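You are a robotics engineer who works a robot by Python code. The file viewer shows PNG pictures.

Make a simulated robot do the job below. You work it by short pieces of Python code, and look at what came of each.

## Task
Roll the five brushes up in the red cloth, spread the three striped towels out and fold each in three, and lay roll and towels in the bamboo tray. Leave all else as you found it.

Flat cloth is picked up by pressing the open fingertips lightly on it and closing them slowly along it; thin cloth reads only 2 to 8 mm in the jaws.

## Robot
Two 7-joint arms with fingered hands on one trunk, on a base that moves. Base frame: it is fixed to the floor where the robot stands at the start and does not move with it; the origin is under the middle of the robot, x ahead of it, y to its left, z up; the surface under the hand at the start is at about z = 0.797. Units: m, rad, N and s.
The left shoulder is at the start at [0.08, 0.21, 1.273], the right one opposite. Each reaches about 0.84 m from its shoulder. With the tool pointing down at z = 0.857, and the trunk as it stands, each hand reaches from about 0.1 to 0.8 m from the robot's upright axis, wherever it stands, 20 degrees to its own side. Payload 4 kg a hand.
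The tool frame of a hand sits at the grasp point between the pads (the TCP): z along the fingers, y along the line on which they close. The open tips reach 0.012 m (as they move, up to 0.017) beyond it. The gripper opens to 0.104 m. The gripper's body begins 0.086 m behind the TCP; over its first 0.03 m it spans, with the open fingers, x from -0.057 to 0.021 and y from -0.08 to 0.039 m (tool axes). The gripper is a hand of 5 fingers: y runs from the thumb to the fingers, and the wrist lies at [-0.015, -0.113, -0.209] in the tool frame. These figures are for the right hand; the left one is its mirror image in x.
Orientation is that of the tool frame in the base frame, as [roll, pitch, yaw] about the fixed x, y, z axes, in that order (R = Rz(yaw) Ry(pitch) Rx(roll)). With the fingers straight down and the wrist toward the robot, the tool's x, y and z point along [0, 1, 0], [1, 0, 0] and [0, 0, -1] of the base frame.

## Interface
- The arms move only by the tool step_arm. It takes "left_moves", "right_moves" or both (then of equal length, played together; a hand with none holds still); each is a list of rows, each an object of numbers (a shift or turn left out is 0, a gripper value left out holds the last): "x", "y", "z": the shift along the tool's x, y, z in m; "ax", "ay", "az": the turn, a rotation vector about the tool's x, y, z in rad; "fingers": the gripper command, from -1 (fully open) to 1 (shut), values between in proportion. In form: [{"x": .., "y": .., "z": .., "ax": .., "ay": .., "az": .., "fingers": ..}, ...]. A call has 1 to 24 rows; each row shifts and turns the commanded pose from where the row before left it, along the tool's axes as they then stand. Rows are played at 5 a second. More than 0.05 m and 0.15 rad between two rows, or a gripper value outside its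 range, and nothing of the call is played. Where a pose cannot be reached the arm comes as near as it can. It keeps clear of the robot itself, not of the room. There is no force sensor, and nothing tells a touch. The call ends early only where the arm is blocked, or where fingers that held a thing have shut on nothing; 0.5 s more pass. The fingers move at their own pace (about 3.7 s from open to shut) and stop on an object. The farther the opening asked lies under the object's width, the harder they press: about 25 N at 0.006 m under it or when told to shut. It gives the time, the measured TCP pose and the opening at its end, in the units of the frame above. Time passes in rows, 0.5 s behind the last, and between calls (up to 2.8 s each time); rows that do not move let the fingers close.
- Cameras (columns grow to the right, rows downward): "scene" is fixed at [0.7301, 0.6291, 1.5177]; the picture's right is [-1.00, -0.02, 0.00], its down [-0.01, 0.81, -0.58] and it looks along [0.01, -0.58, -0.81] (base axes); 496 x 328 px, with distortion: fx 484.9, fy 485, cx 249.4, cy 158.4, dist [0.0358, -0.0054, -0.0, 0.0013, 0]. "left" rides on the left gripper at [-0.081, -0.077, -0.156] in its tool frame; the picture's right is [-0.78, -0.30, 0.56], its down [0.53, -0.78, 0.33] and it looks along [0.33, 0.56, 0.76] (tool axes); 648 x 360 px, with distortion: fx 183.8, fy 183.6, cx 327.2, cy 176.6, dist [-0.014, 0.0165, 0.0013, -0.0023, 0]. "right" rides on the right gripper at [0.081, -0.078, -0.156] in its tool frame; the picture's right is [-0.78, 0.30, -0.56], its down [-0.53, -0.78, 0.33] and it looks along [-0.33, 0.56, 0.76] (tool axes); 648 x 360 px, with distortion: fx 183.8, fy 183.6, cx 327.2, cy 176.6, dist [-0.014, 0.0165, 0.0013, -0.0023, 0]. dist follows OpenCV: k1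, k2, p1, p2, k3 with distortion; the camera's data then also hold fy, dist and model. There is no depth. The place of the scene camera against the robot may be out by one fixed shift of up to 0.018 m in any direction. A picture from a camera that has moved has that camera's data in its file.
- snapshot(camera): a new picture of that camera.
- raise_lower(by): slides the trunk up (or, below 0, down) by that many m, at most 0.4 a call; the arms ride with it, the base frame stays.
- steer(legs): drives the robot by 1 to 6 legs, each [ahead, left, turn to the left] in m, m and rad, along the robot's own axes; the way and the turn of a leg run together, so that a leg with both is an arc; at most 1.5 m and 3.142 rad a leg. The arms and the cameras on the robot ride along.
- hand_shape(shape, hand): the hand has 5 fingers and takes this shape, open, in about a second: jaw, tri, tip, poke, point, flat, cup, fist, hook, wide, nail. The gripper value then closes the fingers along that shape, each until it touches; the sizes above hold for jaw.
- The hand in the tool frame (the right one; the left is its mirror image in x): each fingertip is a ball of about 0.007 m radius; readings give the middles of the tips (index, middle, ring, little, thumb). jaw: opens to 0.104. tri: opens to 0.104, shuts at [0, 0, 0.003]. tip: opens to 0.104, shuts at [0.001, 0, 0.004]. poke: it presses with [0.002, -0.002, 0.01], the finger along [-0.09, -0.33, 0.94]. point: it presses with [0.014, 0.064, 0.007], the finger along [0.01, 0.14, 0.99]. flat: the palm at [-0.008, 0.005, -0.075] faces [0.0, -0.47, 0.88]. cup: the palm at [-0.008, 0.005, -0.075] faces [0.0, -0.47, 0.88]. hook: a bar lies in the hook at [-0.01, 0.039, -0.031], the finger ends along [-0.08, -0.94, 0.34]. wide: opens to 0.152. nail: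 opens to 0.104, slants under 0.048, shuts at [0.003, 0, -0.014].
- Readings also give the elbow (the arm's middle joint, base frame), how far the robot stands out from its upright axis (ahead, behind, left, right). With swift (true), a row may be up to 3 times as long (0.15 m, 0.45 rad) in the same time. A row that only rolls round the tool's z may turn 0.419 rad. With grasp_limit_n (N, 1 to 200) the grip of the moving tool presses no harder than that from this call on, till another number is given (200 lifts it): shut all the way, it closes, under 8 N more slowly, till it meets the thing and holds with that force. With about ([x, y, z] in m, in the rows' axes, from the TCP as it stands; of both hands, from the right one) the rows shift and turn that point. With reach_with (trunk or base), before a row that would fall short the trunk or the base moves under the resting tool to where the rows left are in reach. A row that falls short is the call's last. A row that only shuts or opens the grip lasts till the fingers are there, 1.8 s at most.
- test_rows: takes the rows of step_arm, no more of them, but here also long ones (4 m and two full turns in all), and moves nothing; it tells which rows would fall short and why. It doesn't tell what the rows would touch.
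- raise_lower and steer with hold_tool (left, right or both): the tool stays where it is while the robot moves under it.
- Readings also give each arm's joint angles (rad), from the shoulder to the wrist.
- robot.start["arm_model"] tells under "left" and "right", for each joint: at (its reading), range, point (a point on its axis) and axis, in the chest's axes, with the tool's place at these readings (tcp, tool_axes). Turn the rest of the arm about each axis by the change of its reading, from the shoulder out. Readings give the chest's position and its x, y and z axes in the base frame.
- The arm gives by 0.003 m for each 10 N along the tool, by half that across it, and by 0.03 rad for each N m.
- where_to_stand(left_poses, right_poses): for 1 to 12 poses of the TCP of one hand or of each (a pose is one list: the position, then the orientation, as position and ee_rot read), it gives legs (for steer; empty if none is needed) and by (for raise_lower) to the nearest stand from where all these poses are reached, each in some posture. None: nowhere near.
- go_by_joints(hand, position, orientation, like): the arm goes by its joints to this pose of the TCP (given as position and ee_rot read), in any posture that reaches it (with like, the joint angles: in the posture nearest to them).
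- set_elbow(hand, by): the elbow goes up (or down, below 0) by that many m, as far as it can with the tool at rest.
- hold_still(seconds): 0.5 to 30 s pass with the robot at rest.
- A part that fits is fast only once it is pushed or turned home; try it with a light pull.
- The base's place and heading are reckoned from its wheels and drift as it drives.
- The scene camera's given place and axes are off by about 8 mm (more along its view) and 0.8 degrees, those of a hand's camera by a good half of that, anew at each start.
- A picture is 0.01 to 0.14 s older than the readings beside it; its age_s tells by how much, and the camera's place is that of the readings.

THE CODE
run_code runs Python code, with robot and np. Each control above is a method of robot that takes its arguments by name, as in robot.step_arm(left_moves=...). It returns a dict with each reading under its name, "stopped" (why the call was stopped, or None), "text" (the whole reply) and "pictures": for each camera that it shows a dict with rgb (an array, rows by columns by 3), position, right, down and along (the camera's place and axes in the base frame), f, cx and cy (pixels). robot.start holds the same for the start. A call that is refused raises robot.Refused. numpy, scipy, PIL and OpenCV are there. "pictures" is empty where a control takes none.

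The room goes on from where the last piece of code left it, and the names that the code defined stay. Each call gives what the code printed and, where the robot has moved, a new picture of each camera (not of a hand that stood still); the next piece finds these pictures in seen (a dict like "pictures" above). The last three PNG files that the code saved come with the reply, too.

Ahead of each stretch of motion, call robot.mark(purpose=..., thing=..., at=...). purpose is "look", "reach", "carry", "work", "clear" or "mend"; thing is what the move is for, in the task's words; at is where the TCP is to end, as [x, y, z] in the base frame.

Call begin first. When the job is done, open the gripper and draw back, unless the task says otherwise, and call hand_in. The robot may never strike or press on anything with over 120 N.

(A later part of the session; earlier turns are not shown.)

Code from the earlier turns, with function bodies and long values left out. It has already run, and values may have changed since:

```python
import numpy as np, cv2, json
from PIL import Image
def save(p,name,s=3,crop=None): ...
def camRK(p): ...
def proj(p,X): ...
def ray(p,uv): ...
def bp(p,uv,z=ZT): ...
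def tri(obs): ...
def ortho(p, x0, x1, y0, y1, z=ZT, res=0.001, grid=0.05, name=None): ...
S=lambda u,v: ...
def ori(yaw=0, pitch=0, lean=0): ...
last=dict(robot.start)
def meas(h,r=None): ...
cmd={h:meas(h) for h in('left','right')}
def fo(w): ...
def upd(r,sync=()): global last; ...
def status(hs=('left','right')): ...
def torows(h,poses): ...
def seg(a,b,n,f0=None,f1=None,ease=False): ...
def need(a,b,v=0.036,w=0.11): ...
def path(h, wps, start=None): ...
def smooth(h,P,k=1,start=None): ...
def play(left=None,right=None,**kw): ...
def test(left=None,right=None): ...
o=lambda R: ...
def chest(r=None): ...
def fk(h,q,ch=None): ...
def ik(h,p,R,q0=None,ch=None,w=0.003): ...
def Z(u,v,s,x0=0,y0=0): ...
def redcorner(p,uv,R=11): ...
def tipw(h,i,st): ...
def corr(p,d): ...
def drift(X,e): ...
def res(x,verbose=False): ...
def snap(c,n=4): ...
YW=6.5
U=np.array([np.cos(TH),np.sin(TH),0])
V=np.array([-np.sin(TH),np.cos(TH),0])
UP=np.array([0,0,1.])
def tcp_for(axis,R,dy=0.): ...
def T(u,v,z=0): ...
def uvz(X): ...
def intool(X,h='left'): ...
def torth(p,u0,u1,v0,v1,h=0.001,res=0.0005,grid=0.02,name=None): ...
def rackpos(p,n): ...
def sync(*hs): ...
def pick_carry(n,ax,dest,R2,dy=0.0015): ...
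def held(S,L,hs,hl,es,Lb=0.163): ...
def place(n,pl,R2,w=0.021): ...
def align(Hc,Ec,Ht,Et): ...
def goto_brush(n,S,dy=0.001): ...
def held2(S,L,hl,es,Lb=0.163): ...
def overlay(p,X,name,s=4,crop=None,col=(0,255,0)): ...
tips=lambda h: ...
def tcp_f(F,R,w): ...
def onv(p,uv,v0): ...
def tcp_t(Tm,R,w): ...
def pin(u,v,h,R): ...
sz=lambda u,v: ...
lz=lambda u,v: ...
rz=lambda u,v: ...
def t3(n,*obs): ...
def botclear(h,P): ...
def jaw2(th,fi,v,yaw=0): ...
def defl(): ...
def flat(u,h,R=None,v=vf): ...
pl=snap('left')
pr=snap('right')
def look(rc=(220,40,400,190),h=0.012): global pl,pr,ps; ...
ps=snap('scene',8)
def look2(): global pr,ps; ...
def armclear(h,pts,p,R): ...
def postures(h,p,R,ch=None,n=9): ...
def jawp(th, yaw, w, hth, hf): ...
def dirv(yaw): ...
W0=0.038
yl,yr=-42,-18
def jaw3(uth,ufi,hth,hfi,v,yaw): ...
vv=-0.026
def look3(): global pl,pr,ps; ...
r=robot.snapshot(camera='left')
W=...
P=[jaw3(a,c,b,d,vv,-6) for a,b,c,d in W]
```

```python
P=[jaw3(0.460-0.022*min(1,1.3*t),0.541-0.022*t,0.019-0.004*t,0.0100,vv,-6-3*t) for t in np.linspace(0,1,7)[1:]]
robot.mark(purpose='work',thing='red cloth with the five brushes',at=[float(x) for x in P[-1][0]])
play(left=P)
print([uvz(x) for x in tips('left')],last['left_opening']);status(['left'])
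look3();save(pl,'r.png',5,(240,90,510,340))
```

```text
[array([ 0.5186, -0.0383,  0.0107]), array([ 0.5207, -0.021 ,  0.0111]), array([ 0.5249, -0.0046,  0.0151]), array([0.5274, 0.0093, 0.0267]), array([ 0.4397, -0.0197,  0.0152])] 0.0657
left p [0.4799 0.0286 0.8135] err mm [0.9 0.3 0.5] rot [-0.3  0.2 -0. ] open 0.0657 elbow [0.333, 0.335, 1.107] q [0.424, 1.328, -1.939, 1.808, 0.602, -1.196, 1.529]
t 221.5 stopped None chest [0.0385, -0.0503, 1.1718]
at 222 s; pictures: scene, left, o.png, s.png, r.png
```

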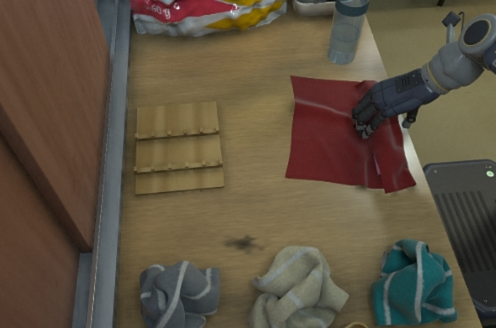

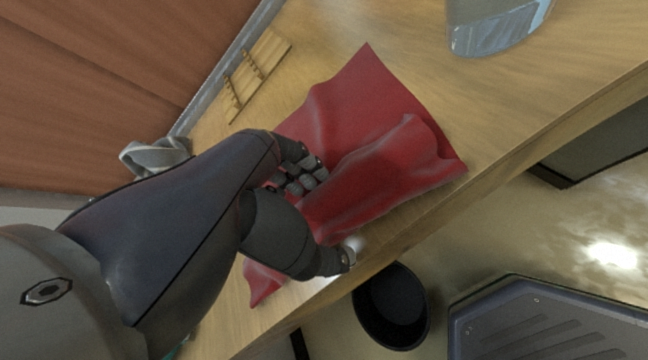

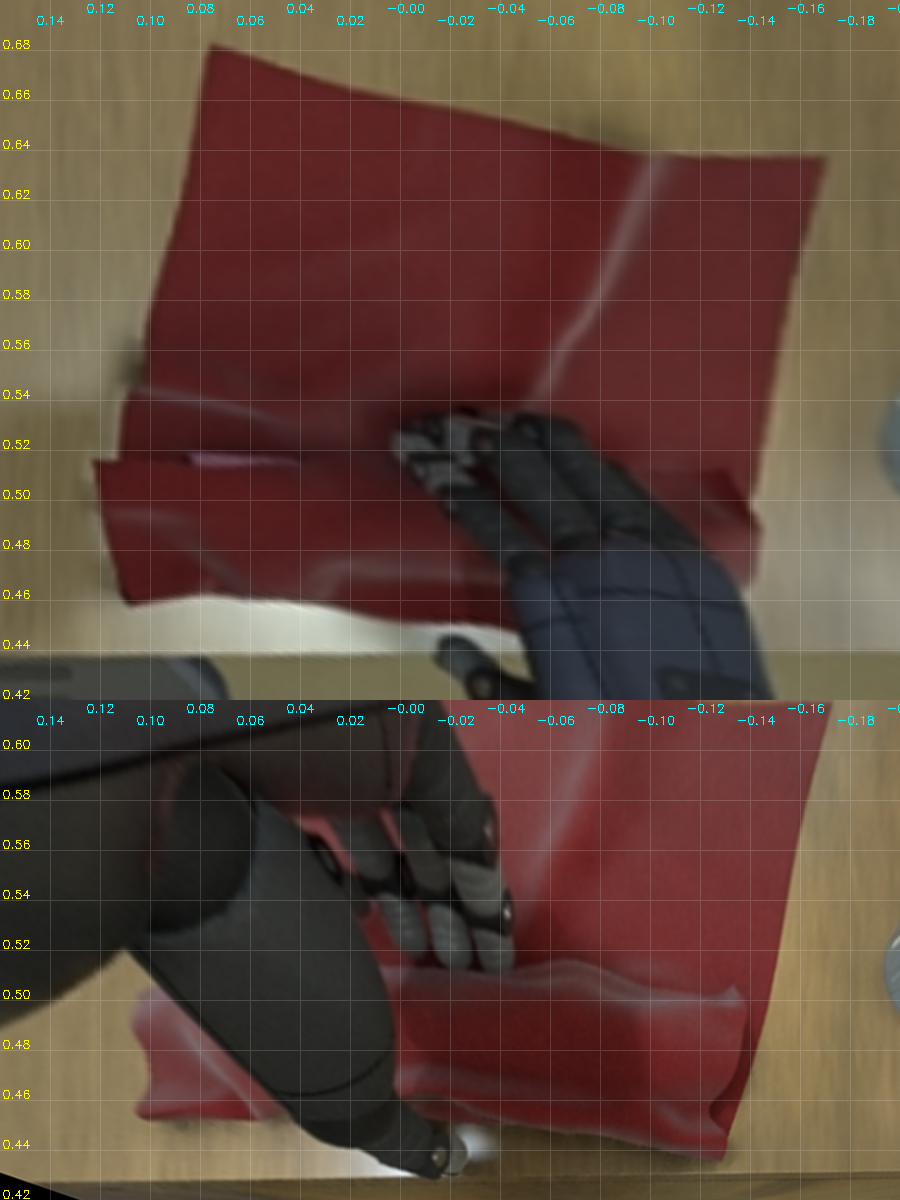

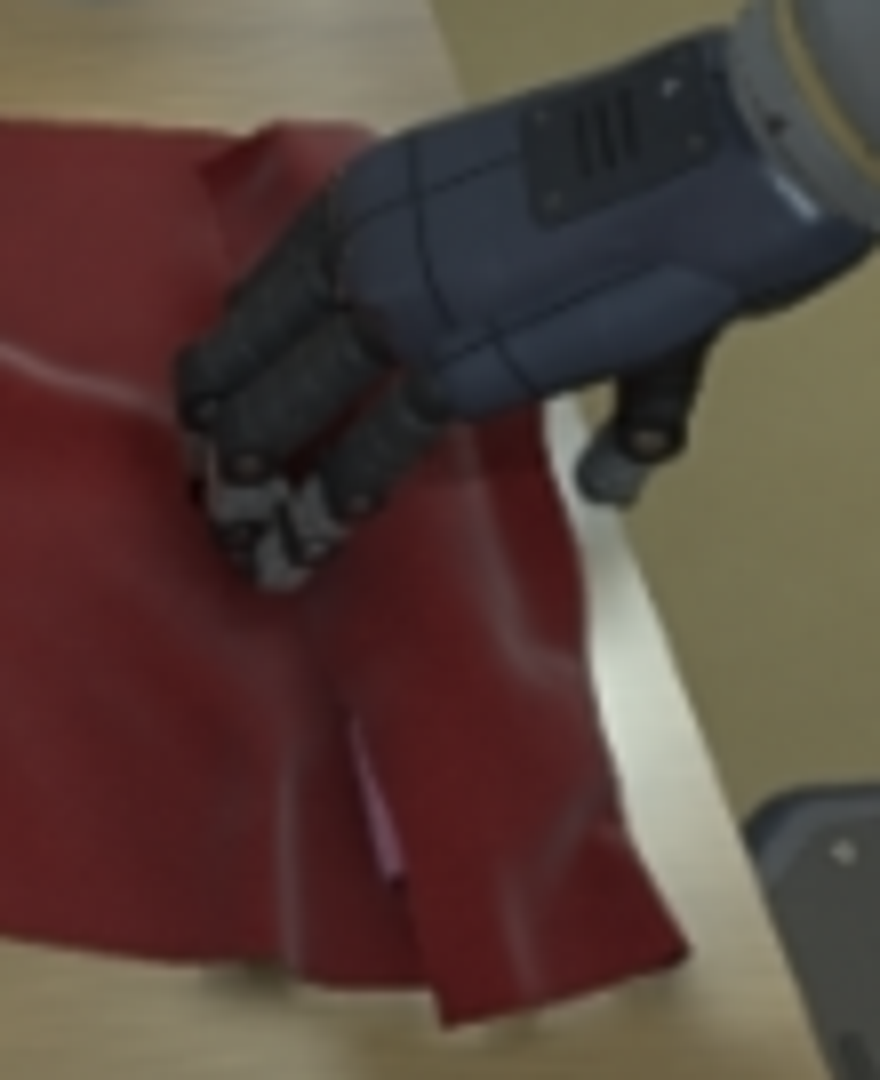

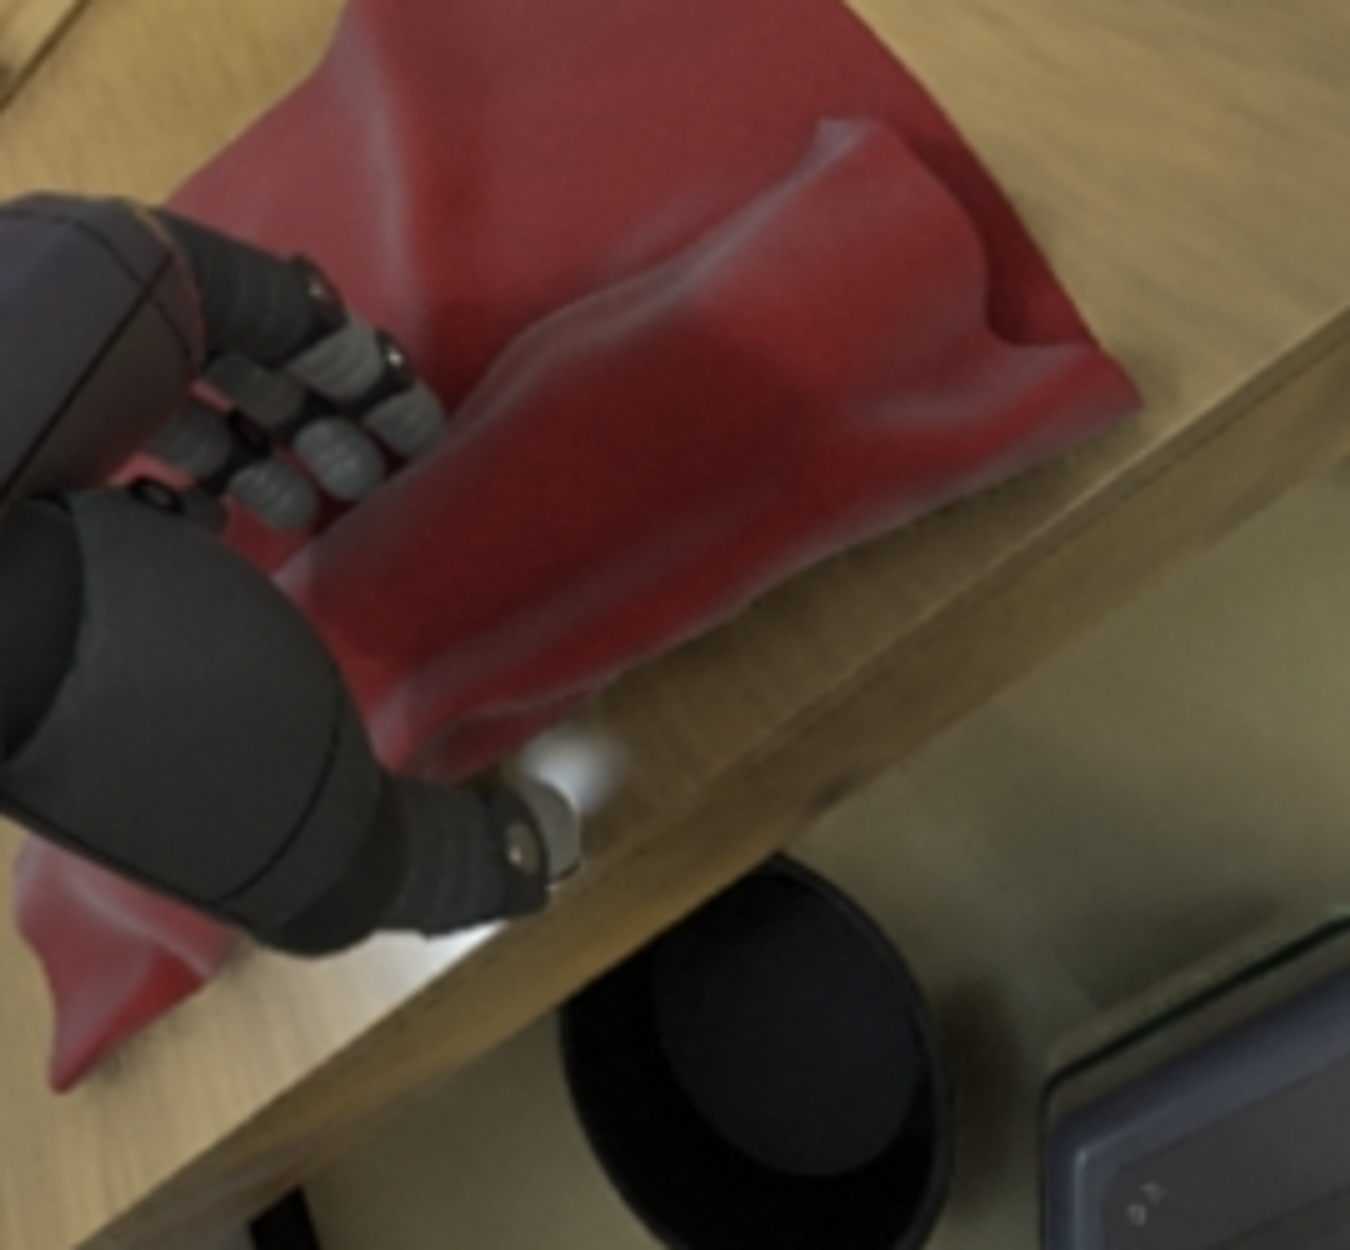

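```python
thL=np.array([0.660,0.026])-dirv(yl)*(W0+0.0146);thR=np.array([0.630,-0.143])-dirv(yr)*(W0+0.0146)
GL=jawp(thL,yl,W0,0.0075,0.0052);GR=jawp(thR,yr,W0,0.0075,0.0052)
a=jaw3(0.441,0.526,0.020,0.014,vv,-9);b=jaw3(0.447,0.532,0.045,0.04,vv,-9)
PL=[a,b]+path('left',[(T(0.52,0.0,0.07),ori(YW-18,0),W0,2),(GL[0]+UP*0.045-U*0.02+V*0.005,ori(YW+yl+4,0),W0,4),(GL[0]+UP*0.02,GL[1],W0,2)],start=b[:2])
PR1=smooth('right',path('right',[(T(0.40,-0.16,0.115),ori(YW+32,10),W0,5),(T(0.47,-0.095,0.10),ori(YW+14,8),W0,4),(T(0.52,-0.085,0.085),ori(YW-4,6),W0,4)]))
hold=[(cmd['right'][0],cmd['right'][1],None)]*3
r=test(left=PL,right=hold+PR1)
if r['text'].startswith('every'):
    robot.mark(purpose='reach',thing='red cloth',at=[float(x) for x in GL[0]])
    play(left=PL,right=hold+PR1)
    status()
    def rclear():
        p,R,pts=fk('right',last['right_joint angles']);return round(armclear('right',pts,p,R),3),uvz(pts[3]).round(3)
    print(rclear())
    ps=snap('scene',4); pl=snap('left'); pr=snap('right')
    torth(pl,0.42,0.72,-0.22,0.16,0.001,0.0004,0.02,'o.png');torth(pr,0.42,0.72,-0.22,0.16,0.001,0.0004,0.02,'r.png');save(ps,'s.png',3)
```

```text
every row is in reach
left fingertips at the last pose, as now bent (base frame): [[0.662, 0.087, 0.824], [0.671, 0.102, 0.825], [0.682, 0.115, 0.828], [0.691, 0.125, 0.84], [0.599, 0.14, 0.826]]
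right fingertips at the last pose, as now bent (base frame): [[0.584, -0.016, 0.886], [0.586, -0.033, 0.885], [0.586, -0.05, 0.889], [0.583, -0.066, 0.908], [0.468, -0.028, 0.874]]
left p [0.6329 0.1158 0.8286] err mm [1.  0.3 1.8] rot [-0.1  0.1  0.2] open 0.0396 elbow [0.32, 0.359, 1.135] q [0.517, 1.433, -1.857, 1.175, 1.602, -0.632, -0.091]
right p [ 0.5258 -0.0249  0.8817] err mm [-0.5  0.7 -0.3] rot [ 0.  -0.3  0.1] open 0.039 elbow [0.161, -0.122, 0.899] q [-1.183, 0.489, 0.773, 1.829, -0.621, -1.429, 0.262]
t 225.8 stopped None chest [0.0393, -0.049, 1.1702]
(np.float64(0.092), array([ 0.147, -0.14 ,  0.102]))
at 226 s; pictures: scene, right, left, o.png, r.png, s.png
```

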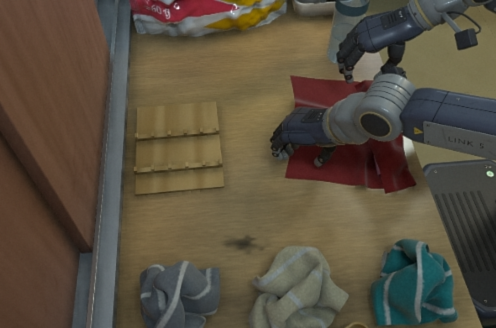

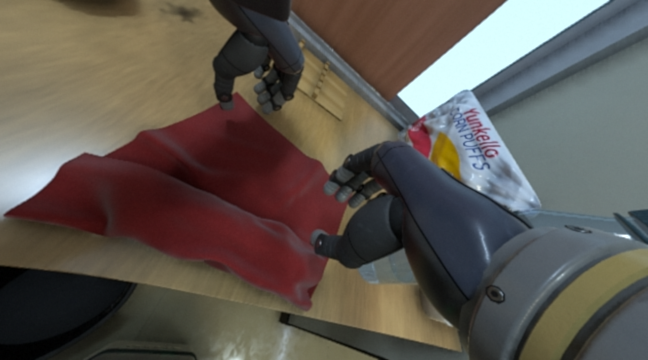

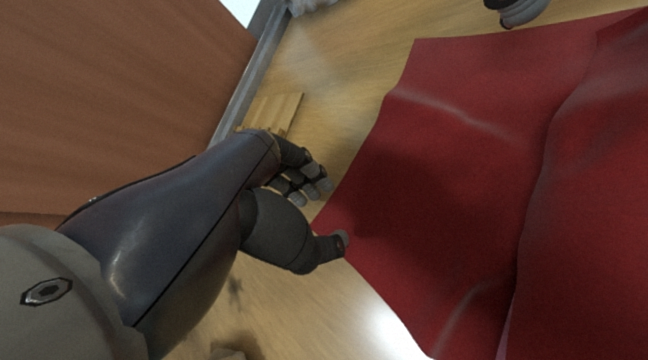

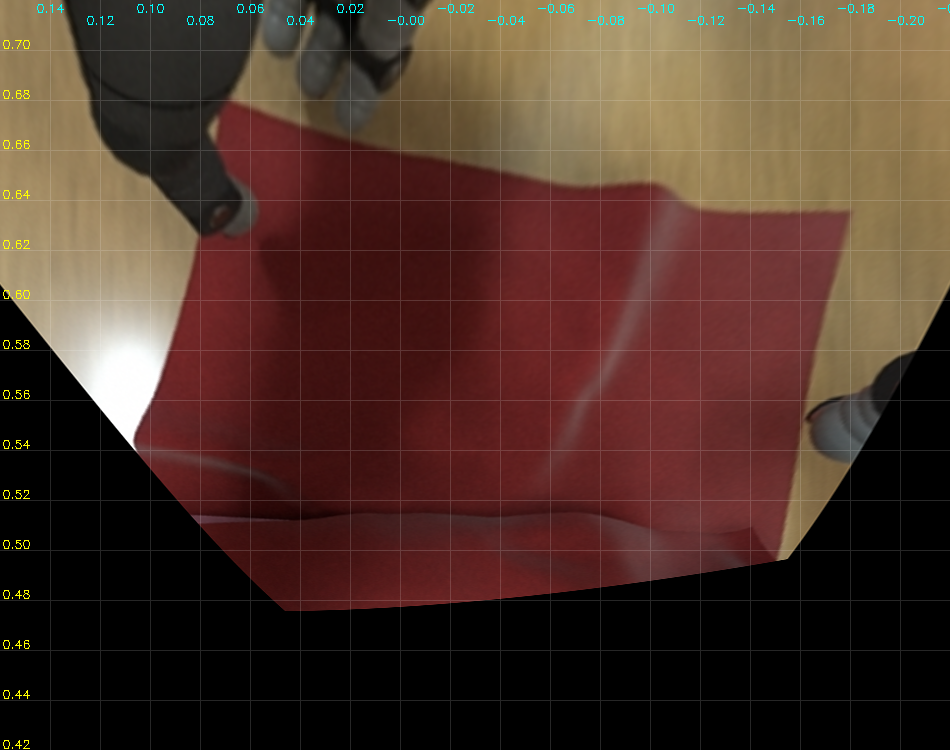

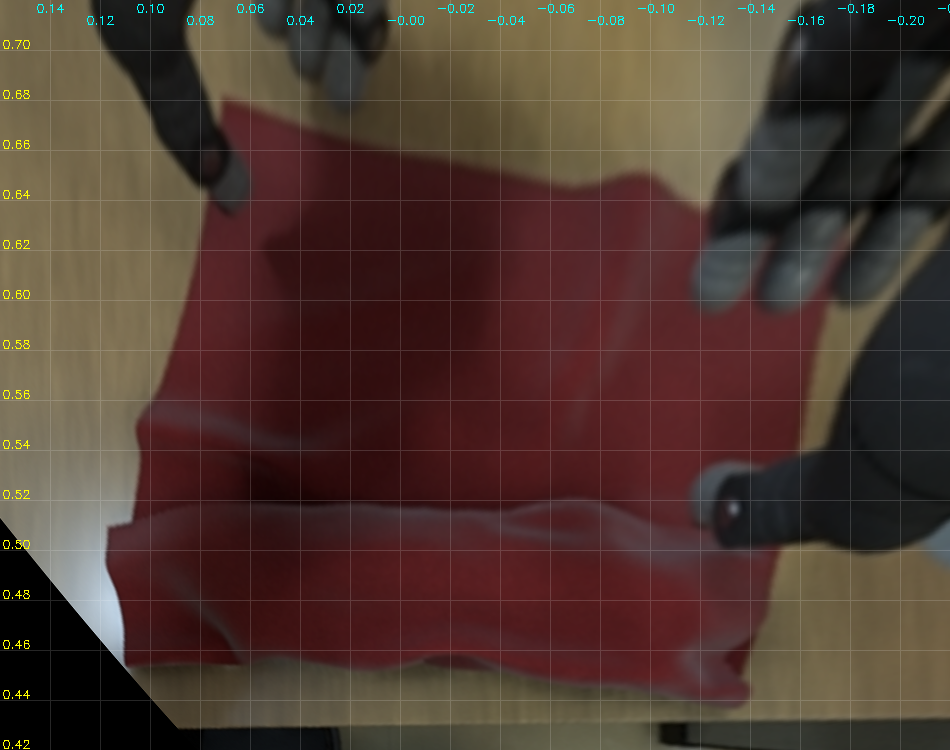

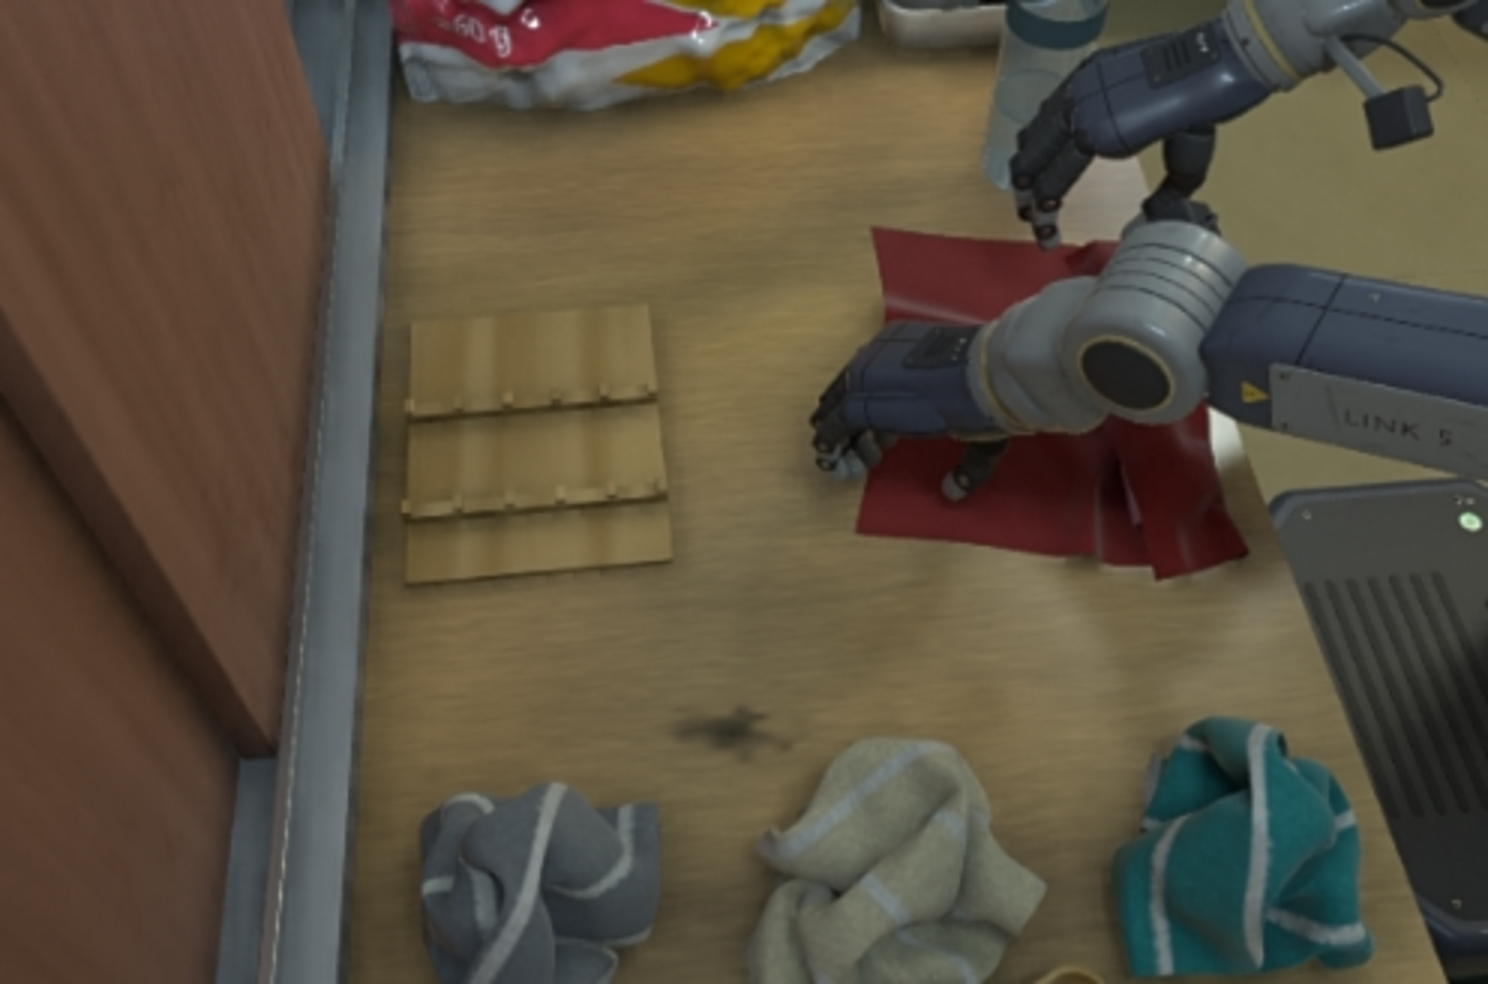

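```python
PR2=path('right',[(GR[0]+UP*0.045-U*0.025+V*0.012,GR[1],W0,3),(GR[0]+UP*0.018,GR[1],W0,2),(GR[0]+UP*0.005,GR[1],W0,1),(GR[0],GR[1],W0,1)])
PL2=path('left',[(GL[0]+UP*0.018,GL[1],W0,5),(GL[0]+UP*0.005,GL[1],W0,1),(GL[0],GL[1],W0,1)])
q=None;m=9
for p,R,_ in PR2:
    q,e,er,pts=ik('right',p,R,q);m=min(m,armclear('right',pts,p,R))
print(m,botclear('right',PR2))
r=test(left=PL2,right=PR2)
if r['text'].startswith('every'):
    robot.mark(purpose='reach',thing='red cloth',at=[float(x) for x in GR[0]])
    play(left=PL2,right=PR2);status();print(rclear())
    for h in('left','right'): print([uvz(x) for x in tips(h)])
    pl=snap('left'); pr=snap('right');save(pl,'l.png',2);save(pr,'r.png',2)
```

```text
0.04510150660556081 0.025
every row is in reach
left fingertips at the last pose, as now bent (base frame): [[0.65, 0.096, 0.804], [0.66, 0.11, 0.805], [0.67, 0.122, 0.807], [0.68, 0.134, 0.82], [0.61, 0.132, 0.806]]
right fingertips at the last pose, as now bent (base frame): [[0.643, -0.064, 0.803], [0.641, -0.081, 0.804], [0.638, -0.097, 0.807], [0.637, -0.112, 0.819], [0.59, -0.06, 0.805]]
left p [0.6324 0.1157 0.8097] err mm [0.5 0.2 2.9] rot [-0.2  0.2  0.2] open 0.0399 elbow [0.32, 0.356, 1.122] q [0.508, 1.388, -1.866, 1.145, 1.581, -0.604, -0.108]
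right p [ 0.6174 -0.0654  0.8097] err mm [0.5 0.2 2.9] rot [-0.2 -0.1  0.1] open 0.039 elbow [0.222, -0.092, 0.928] q [-0.89, 0.674, 0.84, 1.375, -0.717, -1.241, 0.361]
t 227.6 stopped None chest [0.0387, -0.0491, 1.1713]
(np.float64(0.045), array([ 0.21 , -0.117,  0.132]))
[array([0.6566, 0.0209, 0.008 ]), array([0.668 , 0.0341, 0.009 ]), array([0.6796, 0.0455, 0.0111]), array([0.6905, 0.0554, 0.0238]), array([0.6213, 0.0616, 0.0102])]
[array([ 0.6329, -0.1375,  0.0082]), array([ 0.6271, -0.1532,  0.0089]), array([ 0.6228, -0.1693,  0.0128]), array([ 0.6211, -0.1839,  0.0239]), array([ 0.5803, -0.1256,  0.0104])]
at 228 s; pictures: scene, right, left, l.png, r.png
```

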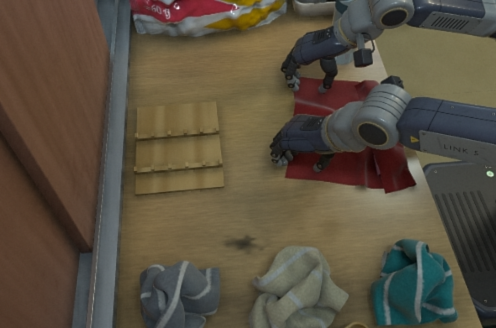

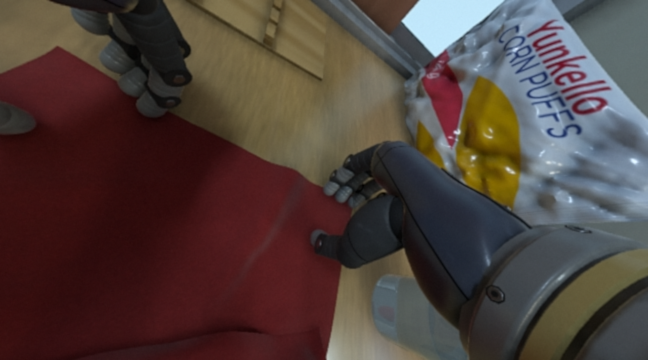

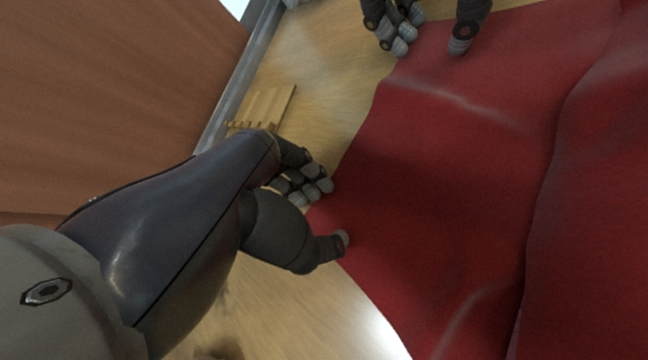

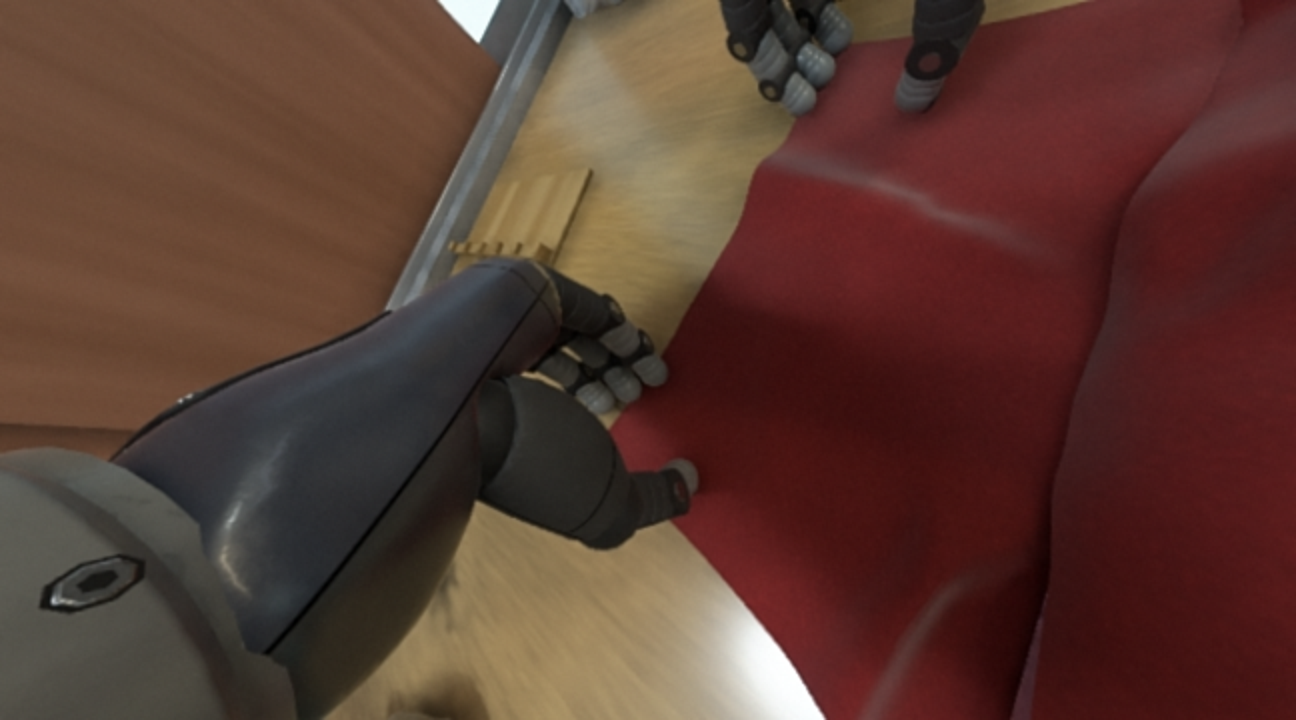

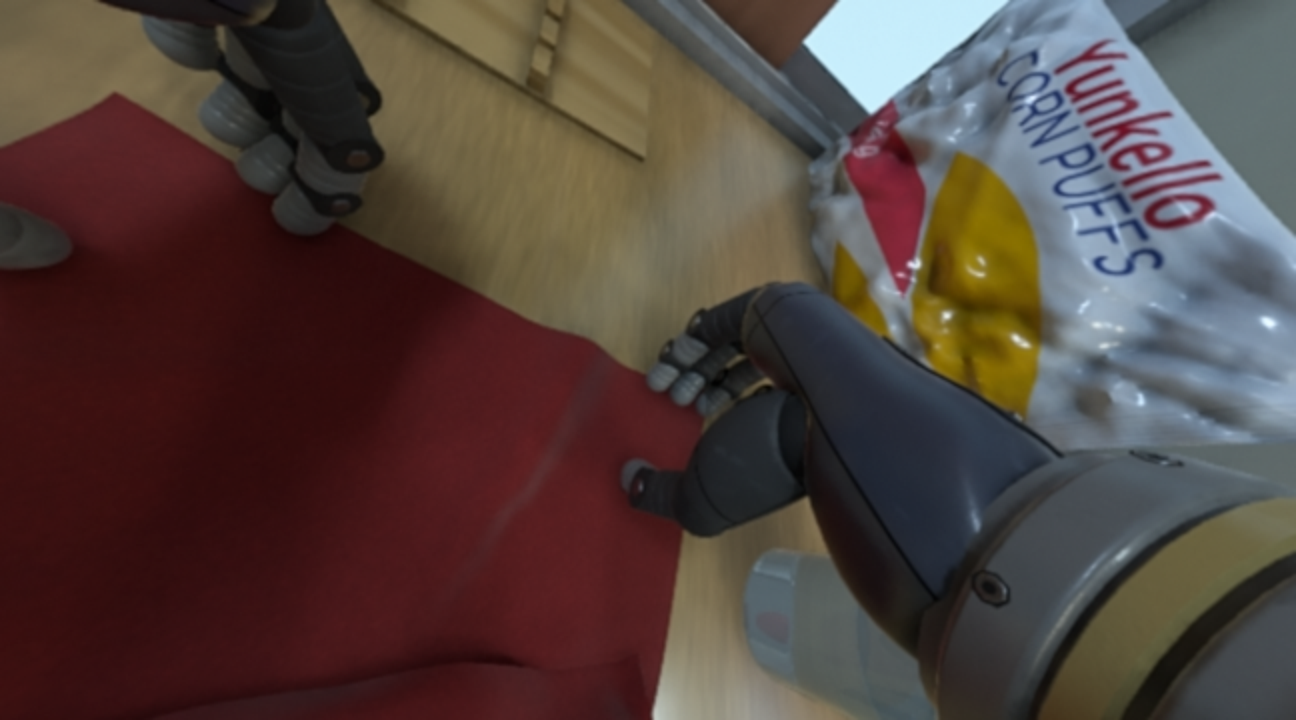

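```python
def closing(th,yaw,w0,n=7,hth=(0.0085,0.007),hf=0.005):
    P=[]
    for t in np.linspace(0,1,n+1):
        w=w0+(0.001-w0)*t
        p,R,f=jawp(th,yaw,w,hth[0]+(hth[1]-hth[0])*t,hf)
        P.append((p,R,f if w>0.012 else 1.0))
    return P+[P[-1]]
PL=closing(thL,yl,W0);PR=closing(thR,yr,W0)
robot.mark(purpose='reach',thing='red cloth',at=[float(x) for x in PR[-1][0]])
play(left=PL,right=PR,grasp_limit_n=20);status();print(rclear())
for h in('left','right'): print([uvz(x) for x in tips(h)])
pl=snap('left'); pr=snap('right');save(pl,'l.png',2);save(pr,'r.png',2)
```

```text
left p [0.6174 0.1258 0.8101] err mm [ 0.6 -0.4  3.4] rot [-0.4  0.   0.1] open 0.0 elbow [0.309, 0.369, 1.124] q [0.565, 1.395, -1.878, 1.215, 1.555, -0.606, -0.084]
right p [ 0.6    -0.0607  0.8094] err mm [1.2 1.2 2.7] rot [-0.1  0.3  0.1] open 0.0 elbow [0.209, -0.096, 0.922] q [-0.941, 0.635, 0.845, 1.435, -0.702, -1.278, 0.382]
t 229.8 stopped None chest [0.039, -0.0491, 1.1711]
(np.float64(0.048), array([ 0.197, -0.12 ,  0.125]))
[array([0.6275, 0.0461, 0.0072]), array([0.6373, 0.0611, 0.0094]), array([0.6461, 0.0751, 0.0136]), array([0.6572, 0.0846, 0.0251]), array([0.6216, 0.0608, 0.0094])]
[array([ 0.5981, -0.1238,  0.0078]), array([ 0.5894, -0.14  ,  0.0085]), array([ 0.5798, -0.1534,  0.0114]), array([ 0.5778, -0.1688,  0.0236]), array([ 0.5829, -0.1261,  0.0096])]
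at 231 s; pictures: scene, right, left, l.png, r.png
```

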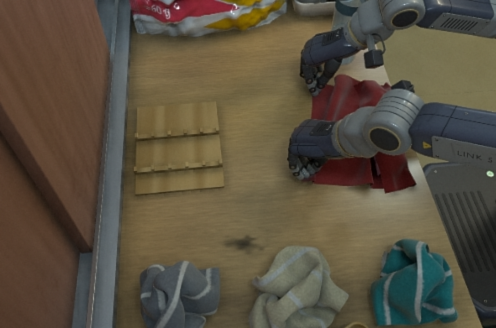

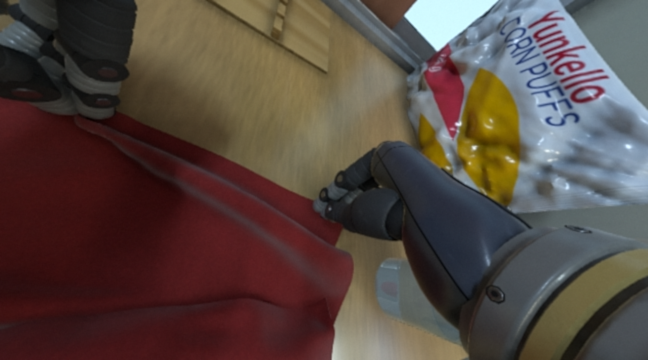

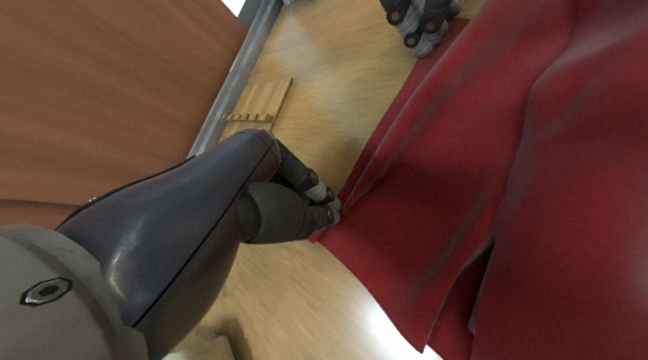

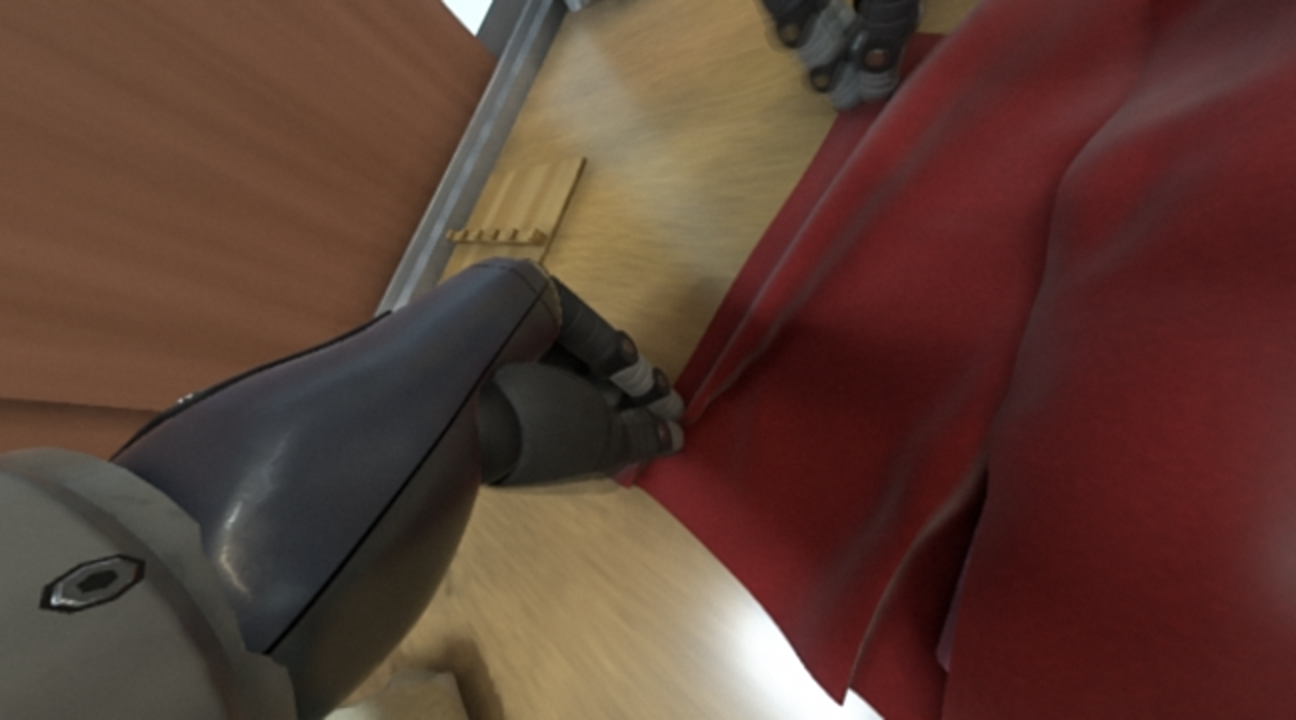

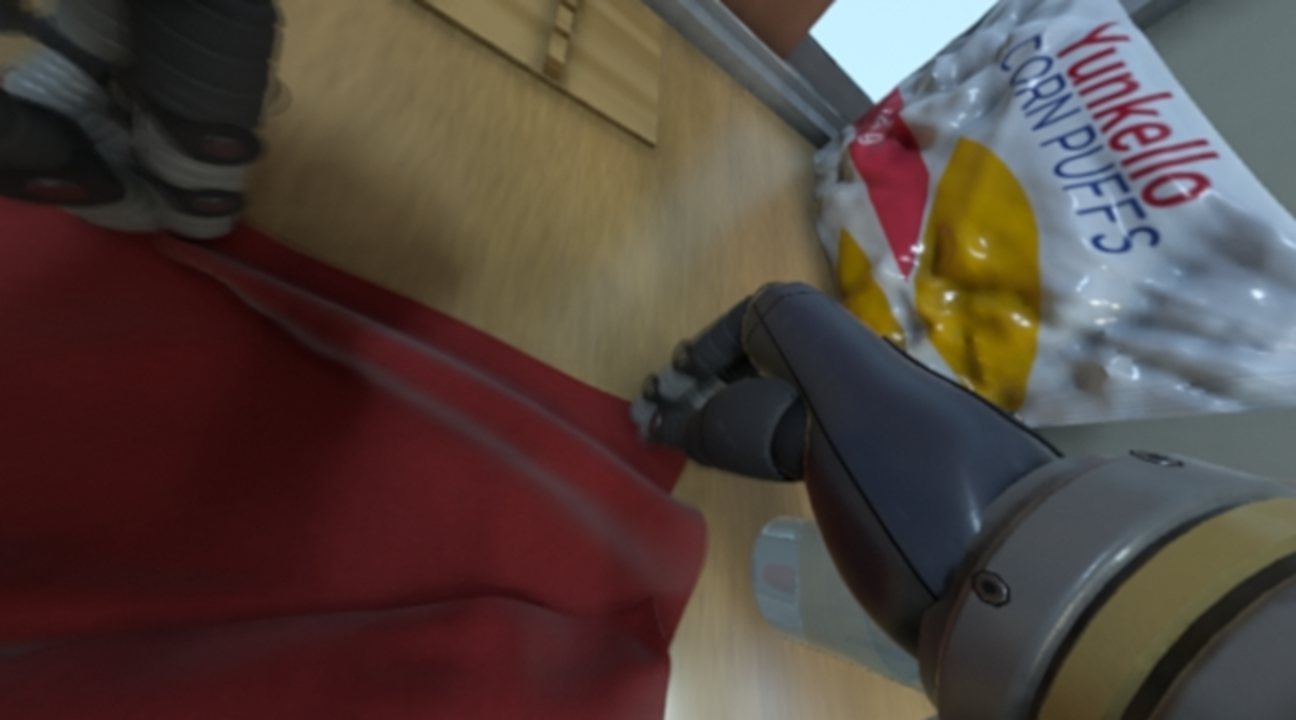

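```python
pl=snap('left'); pr=snap('right');ps=snap('scene',4)
save(pl,'l.png',8,(280,150,420,280));save(pr,'r.png',6,(0,20,220,170));save(ps,'s.png',7,(270,55,430,205))
```

```text
at 235 s; pictures: l.png, r.png, s.png
```

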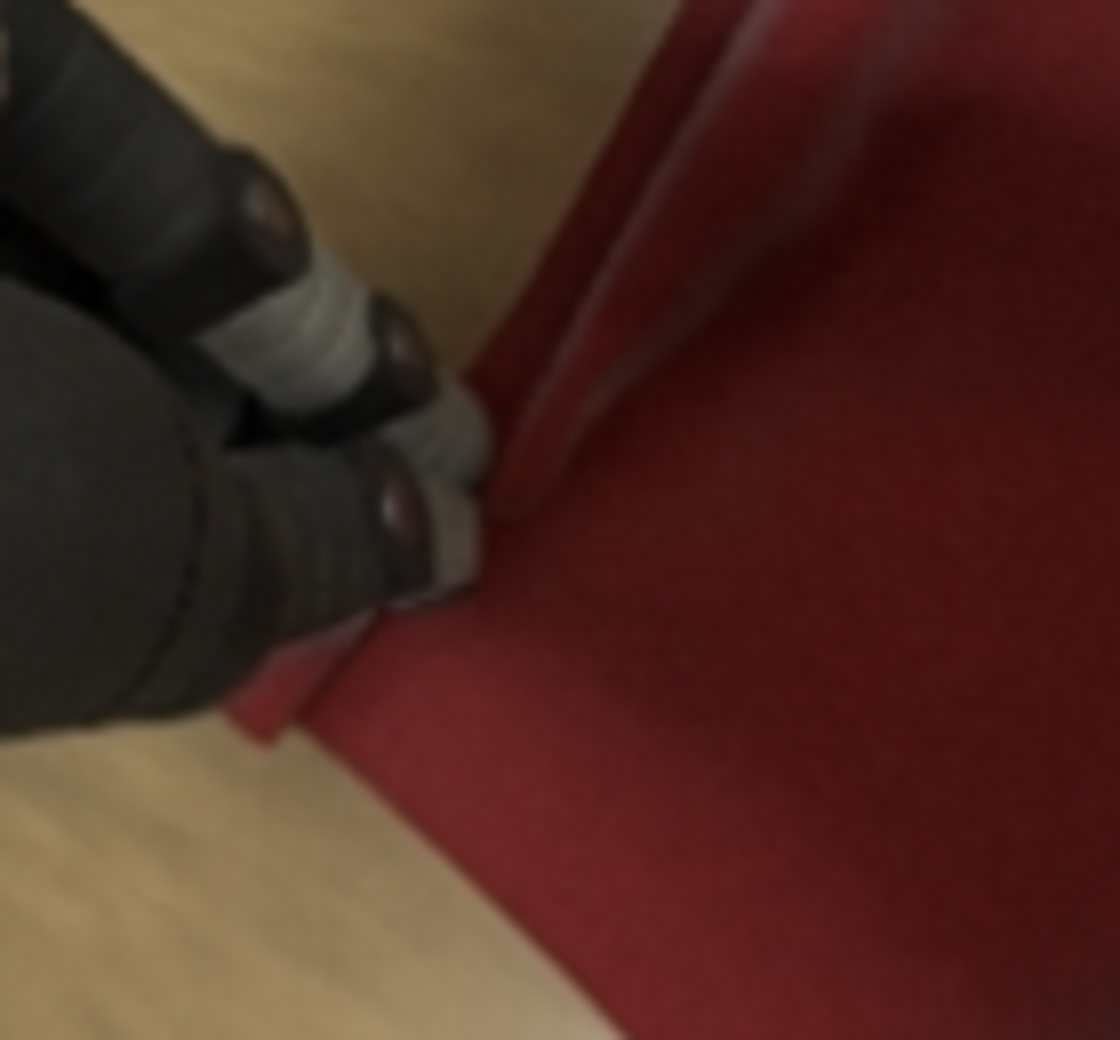

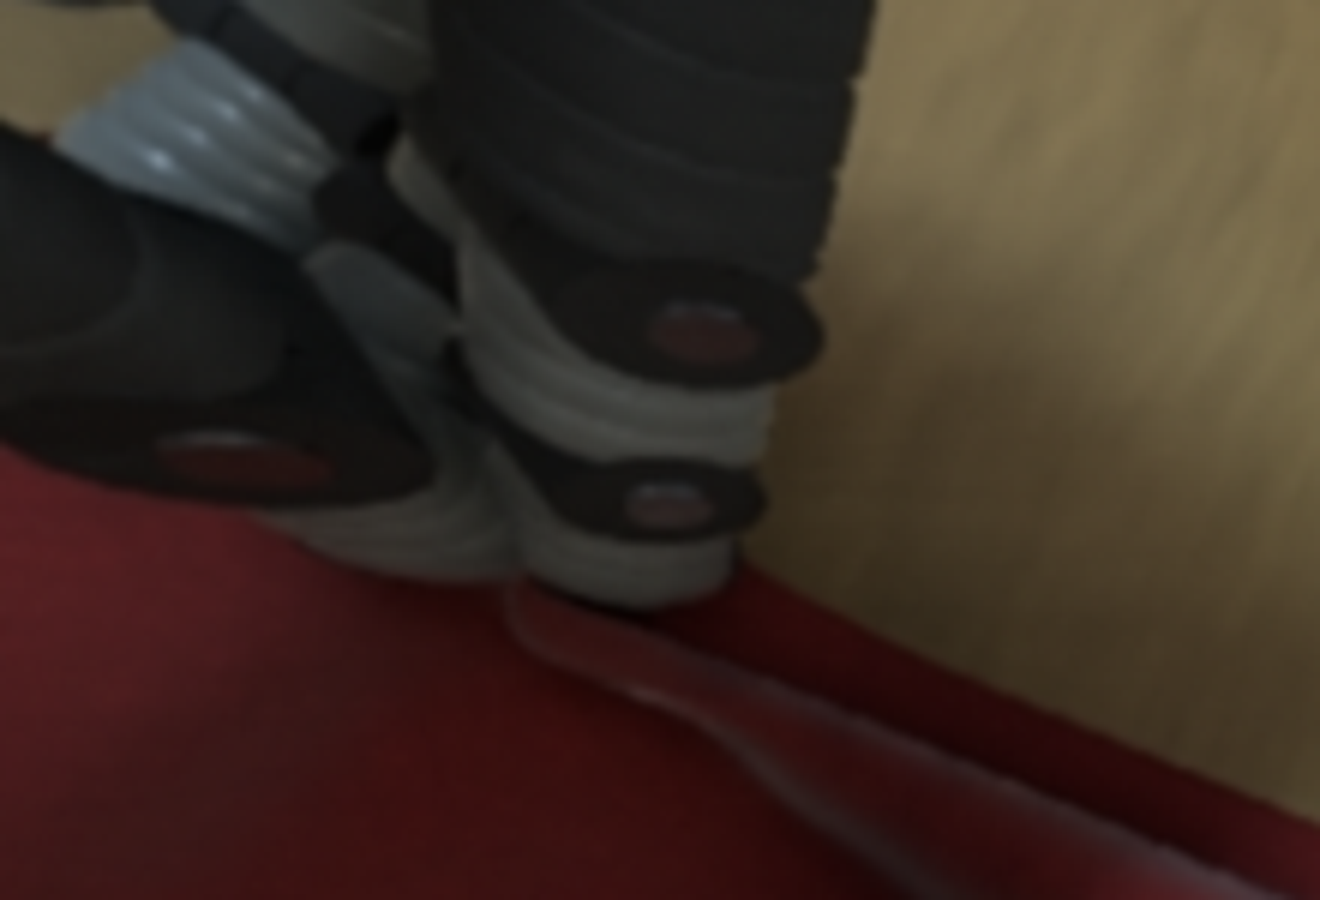

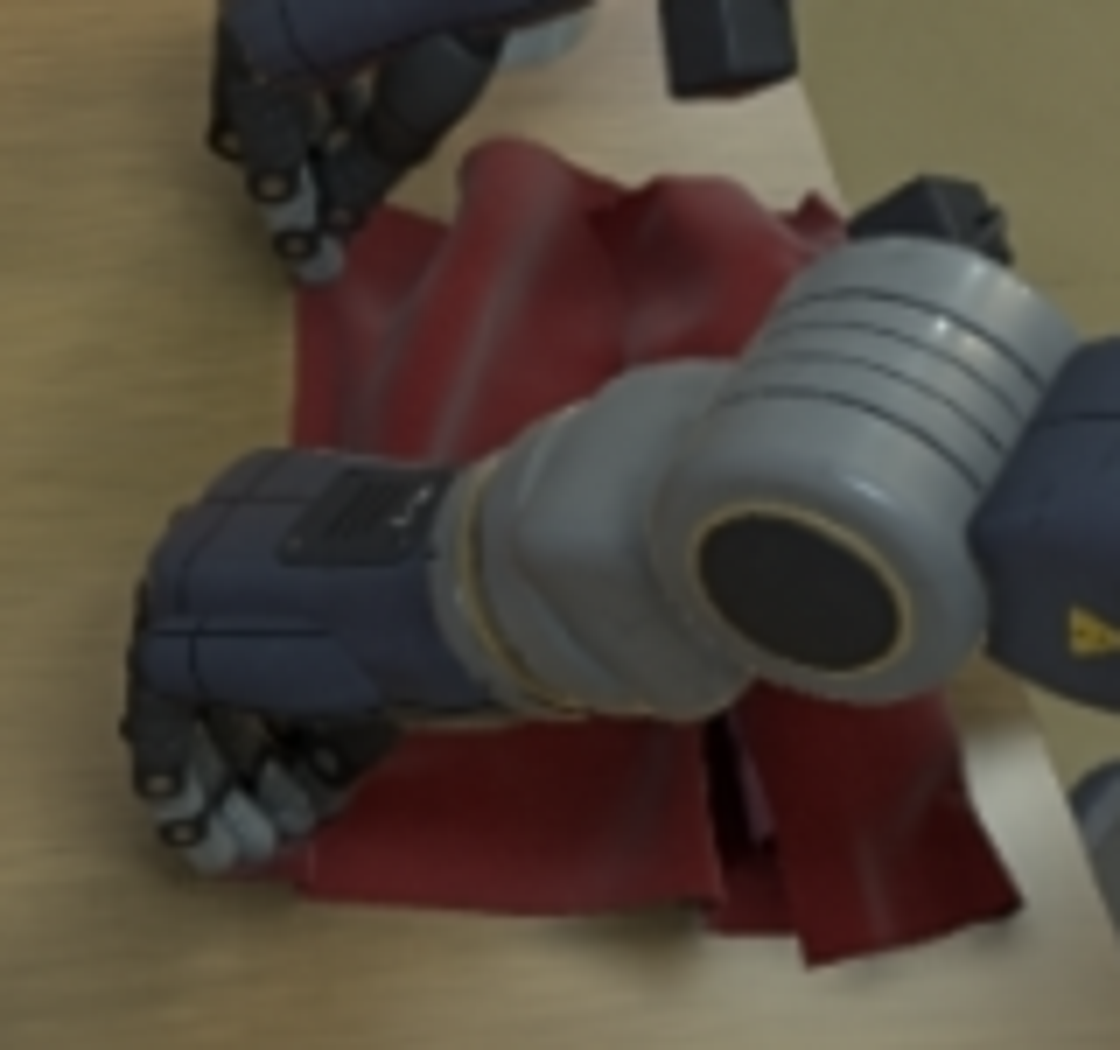

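```python
thR0=thR.copy();thR=thR0+np.array([0.008,0.002])
PR=[]
for t in np.linspace(0,1,9)[1:]:
    w=max(0.001,0.001+(W0-0.001)*t)
    p,R,f=jawp(thR0+(thR-thR0)*t,yr,w,0.0075,0.0052);PR.append((p,R,fo(max(w,0.013))))
PR+=[jawp(thR,yr,W0,0.006,0.006),jawp(thR,yr,W0,0.0048,0.0062)]
pL,RL=cmd['left']
PL=path('left',[(pL+UP*0.008+U*0.002,RL,None,2),(pL+UP*0.014+U*0.028,RL,None,7)])
robot.mark(purpose='mend',thing='red cloth',at=[float(x) for x in PR[-1][0]])
play(left=PL,right=PR);status();print(rclear())
for h in('left','right'): print([uvz(x) for x in tips(h)])
pl=snap('left'); pr=snap('right');save(pl,'l.png',2);save(pr,'r.png',2)
```

```text
left p [0.6456 0.1296 0.8222] err mm [1.  0.2 1.5] rot [-0.2  0.1  0.2] open 0.0 elbow [0.321, 0.356, 1.124] q [0.504, 1.396, -1.819, 1.086, 1.646, -0.661, -0.202]
right p [ 0.6247 -0.0624  0.8073] err mm [0.3 0.3 1.3] rot [ 0.1 -0.   0. ] open 0.0327 elbow [0.216, -0.099, 0.922] q [-0.902, 0.639, 0.817, 1.375, -0.731, -1.176, 0.414]
t 237.4 stopped None chest [0.0394, -0.0487, 1.1712]
(np.float64(0.05), array([ 0.204, -0.122,  0.125]))
[array([0.6519, 0.049 , 0.0215]), array([0.6678, 0.0632, 0.0204]), array([0.677 , 0.0736, 0.0254]), array([0.6898, 0.0836, 0.0369]), array([0.6545, 0.0601, 0.0241])]
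[array([ 0.6364, -0.1337,  0.0087]), array([ 0.6345, -0.1512,  0.0079]), array([ 0.6293, -0.1672,  0.0114]), array([ 0.6262, -0.1805,  0.0237]), array([ 0.6074, -0.1293,  0.0109])]
at 238 s; pictures: scene, right, left, l.png, r.png
```

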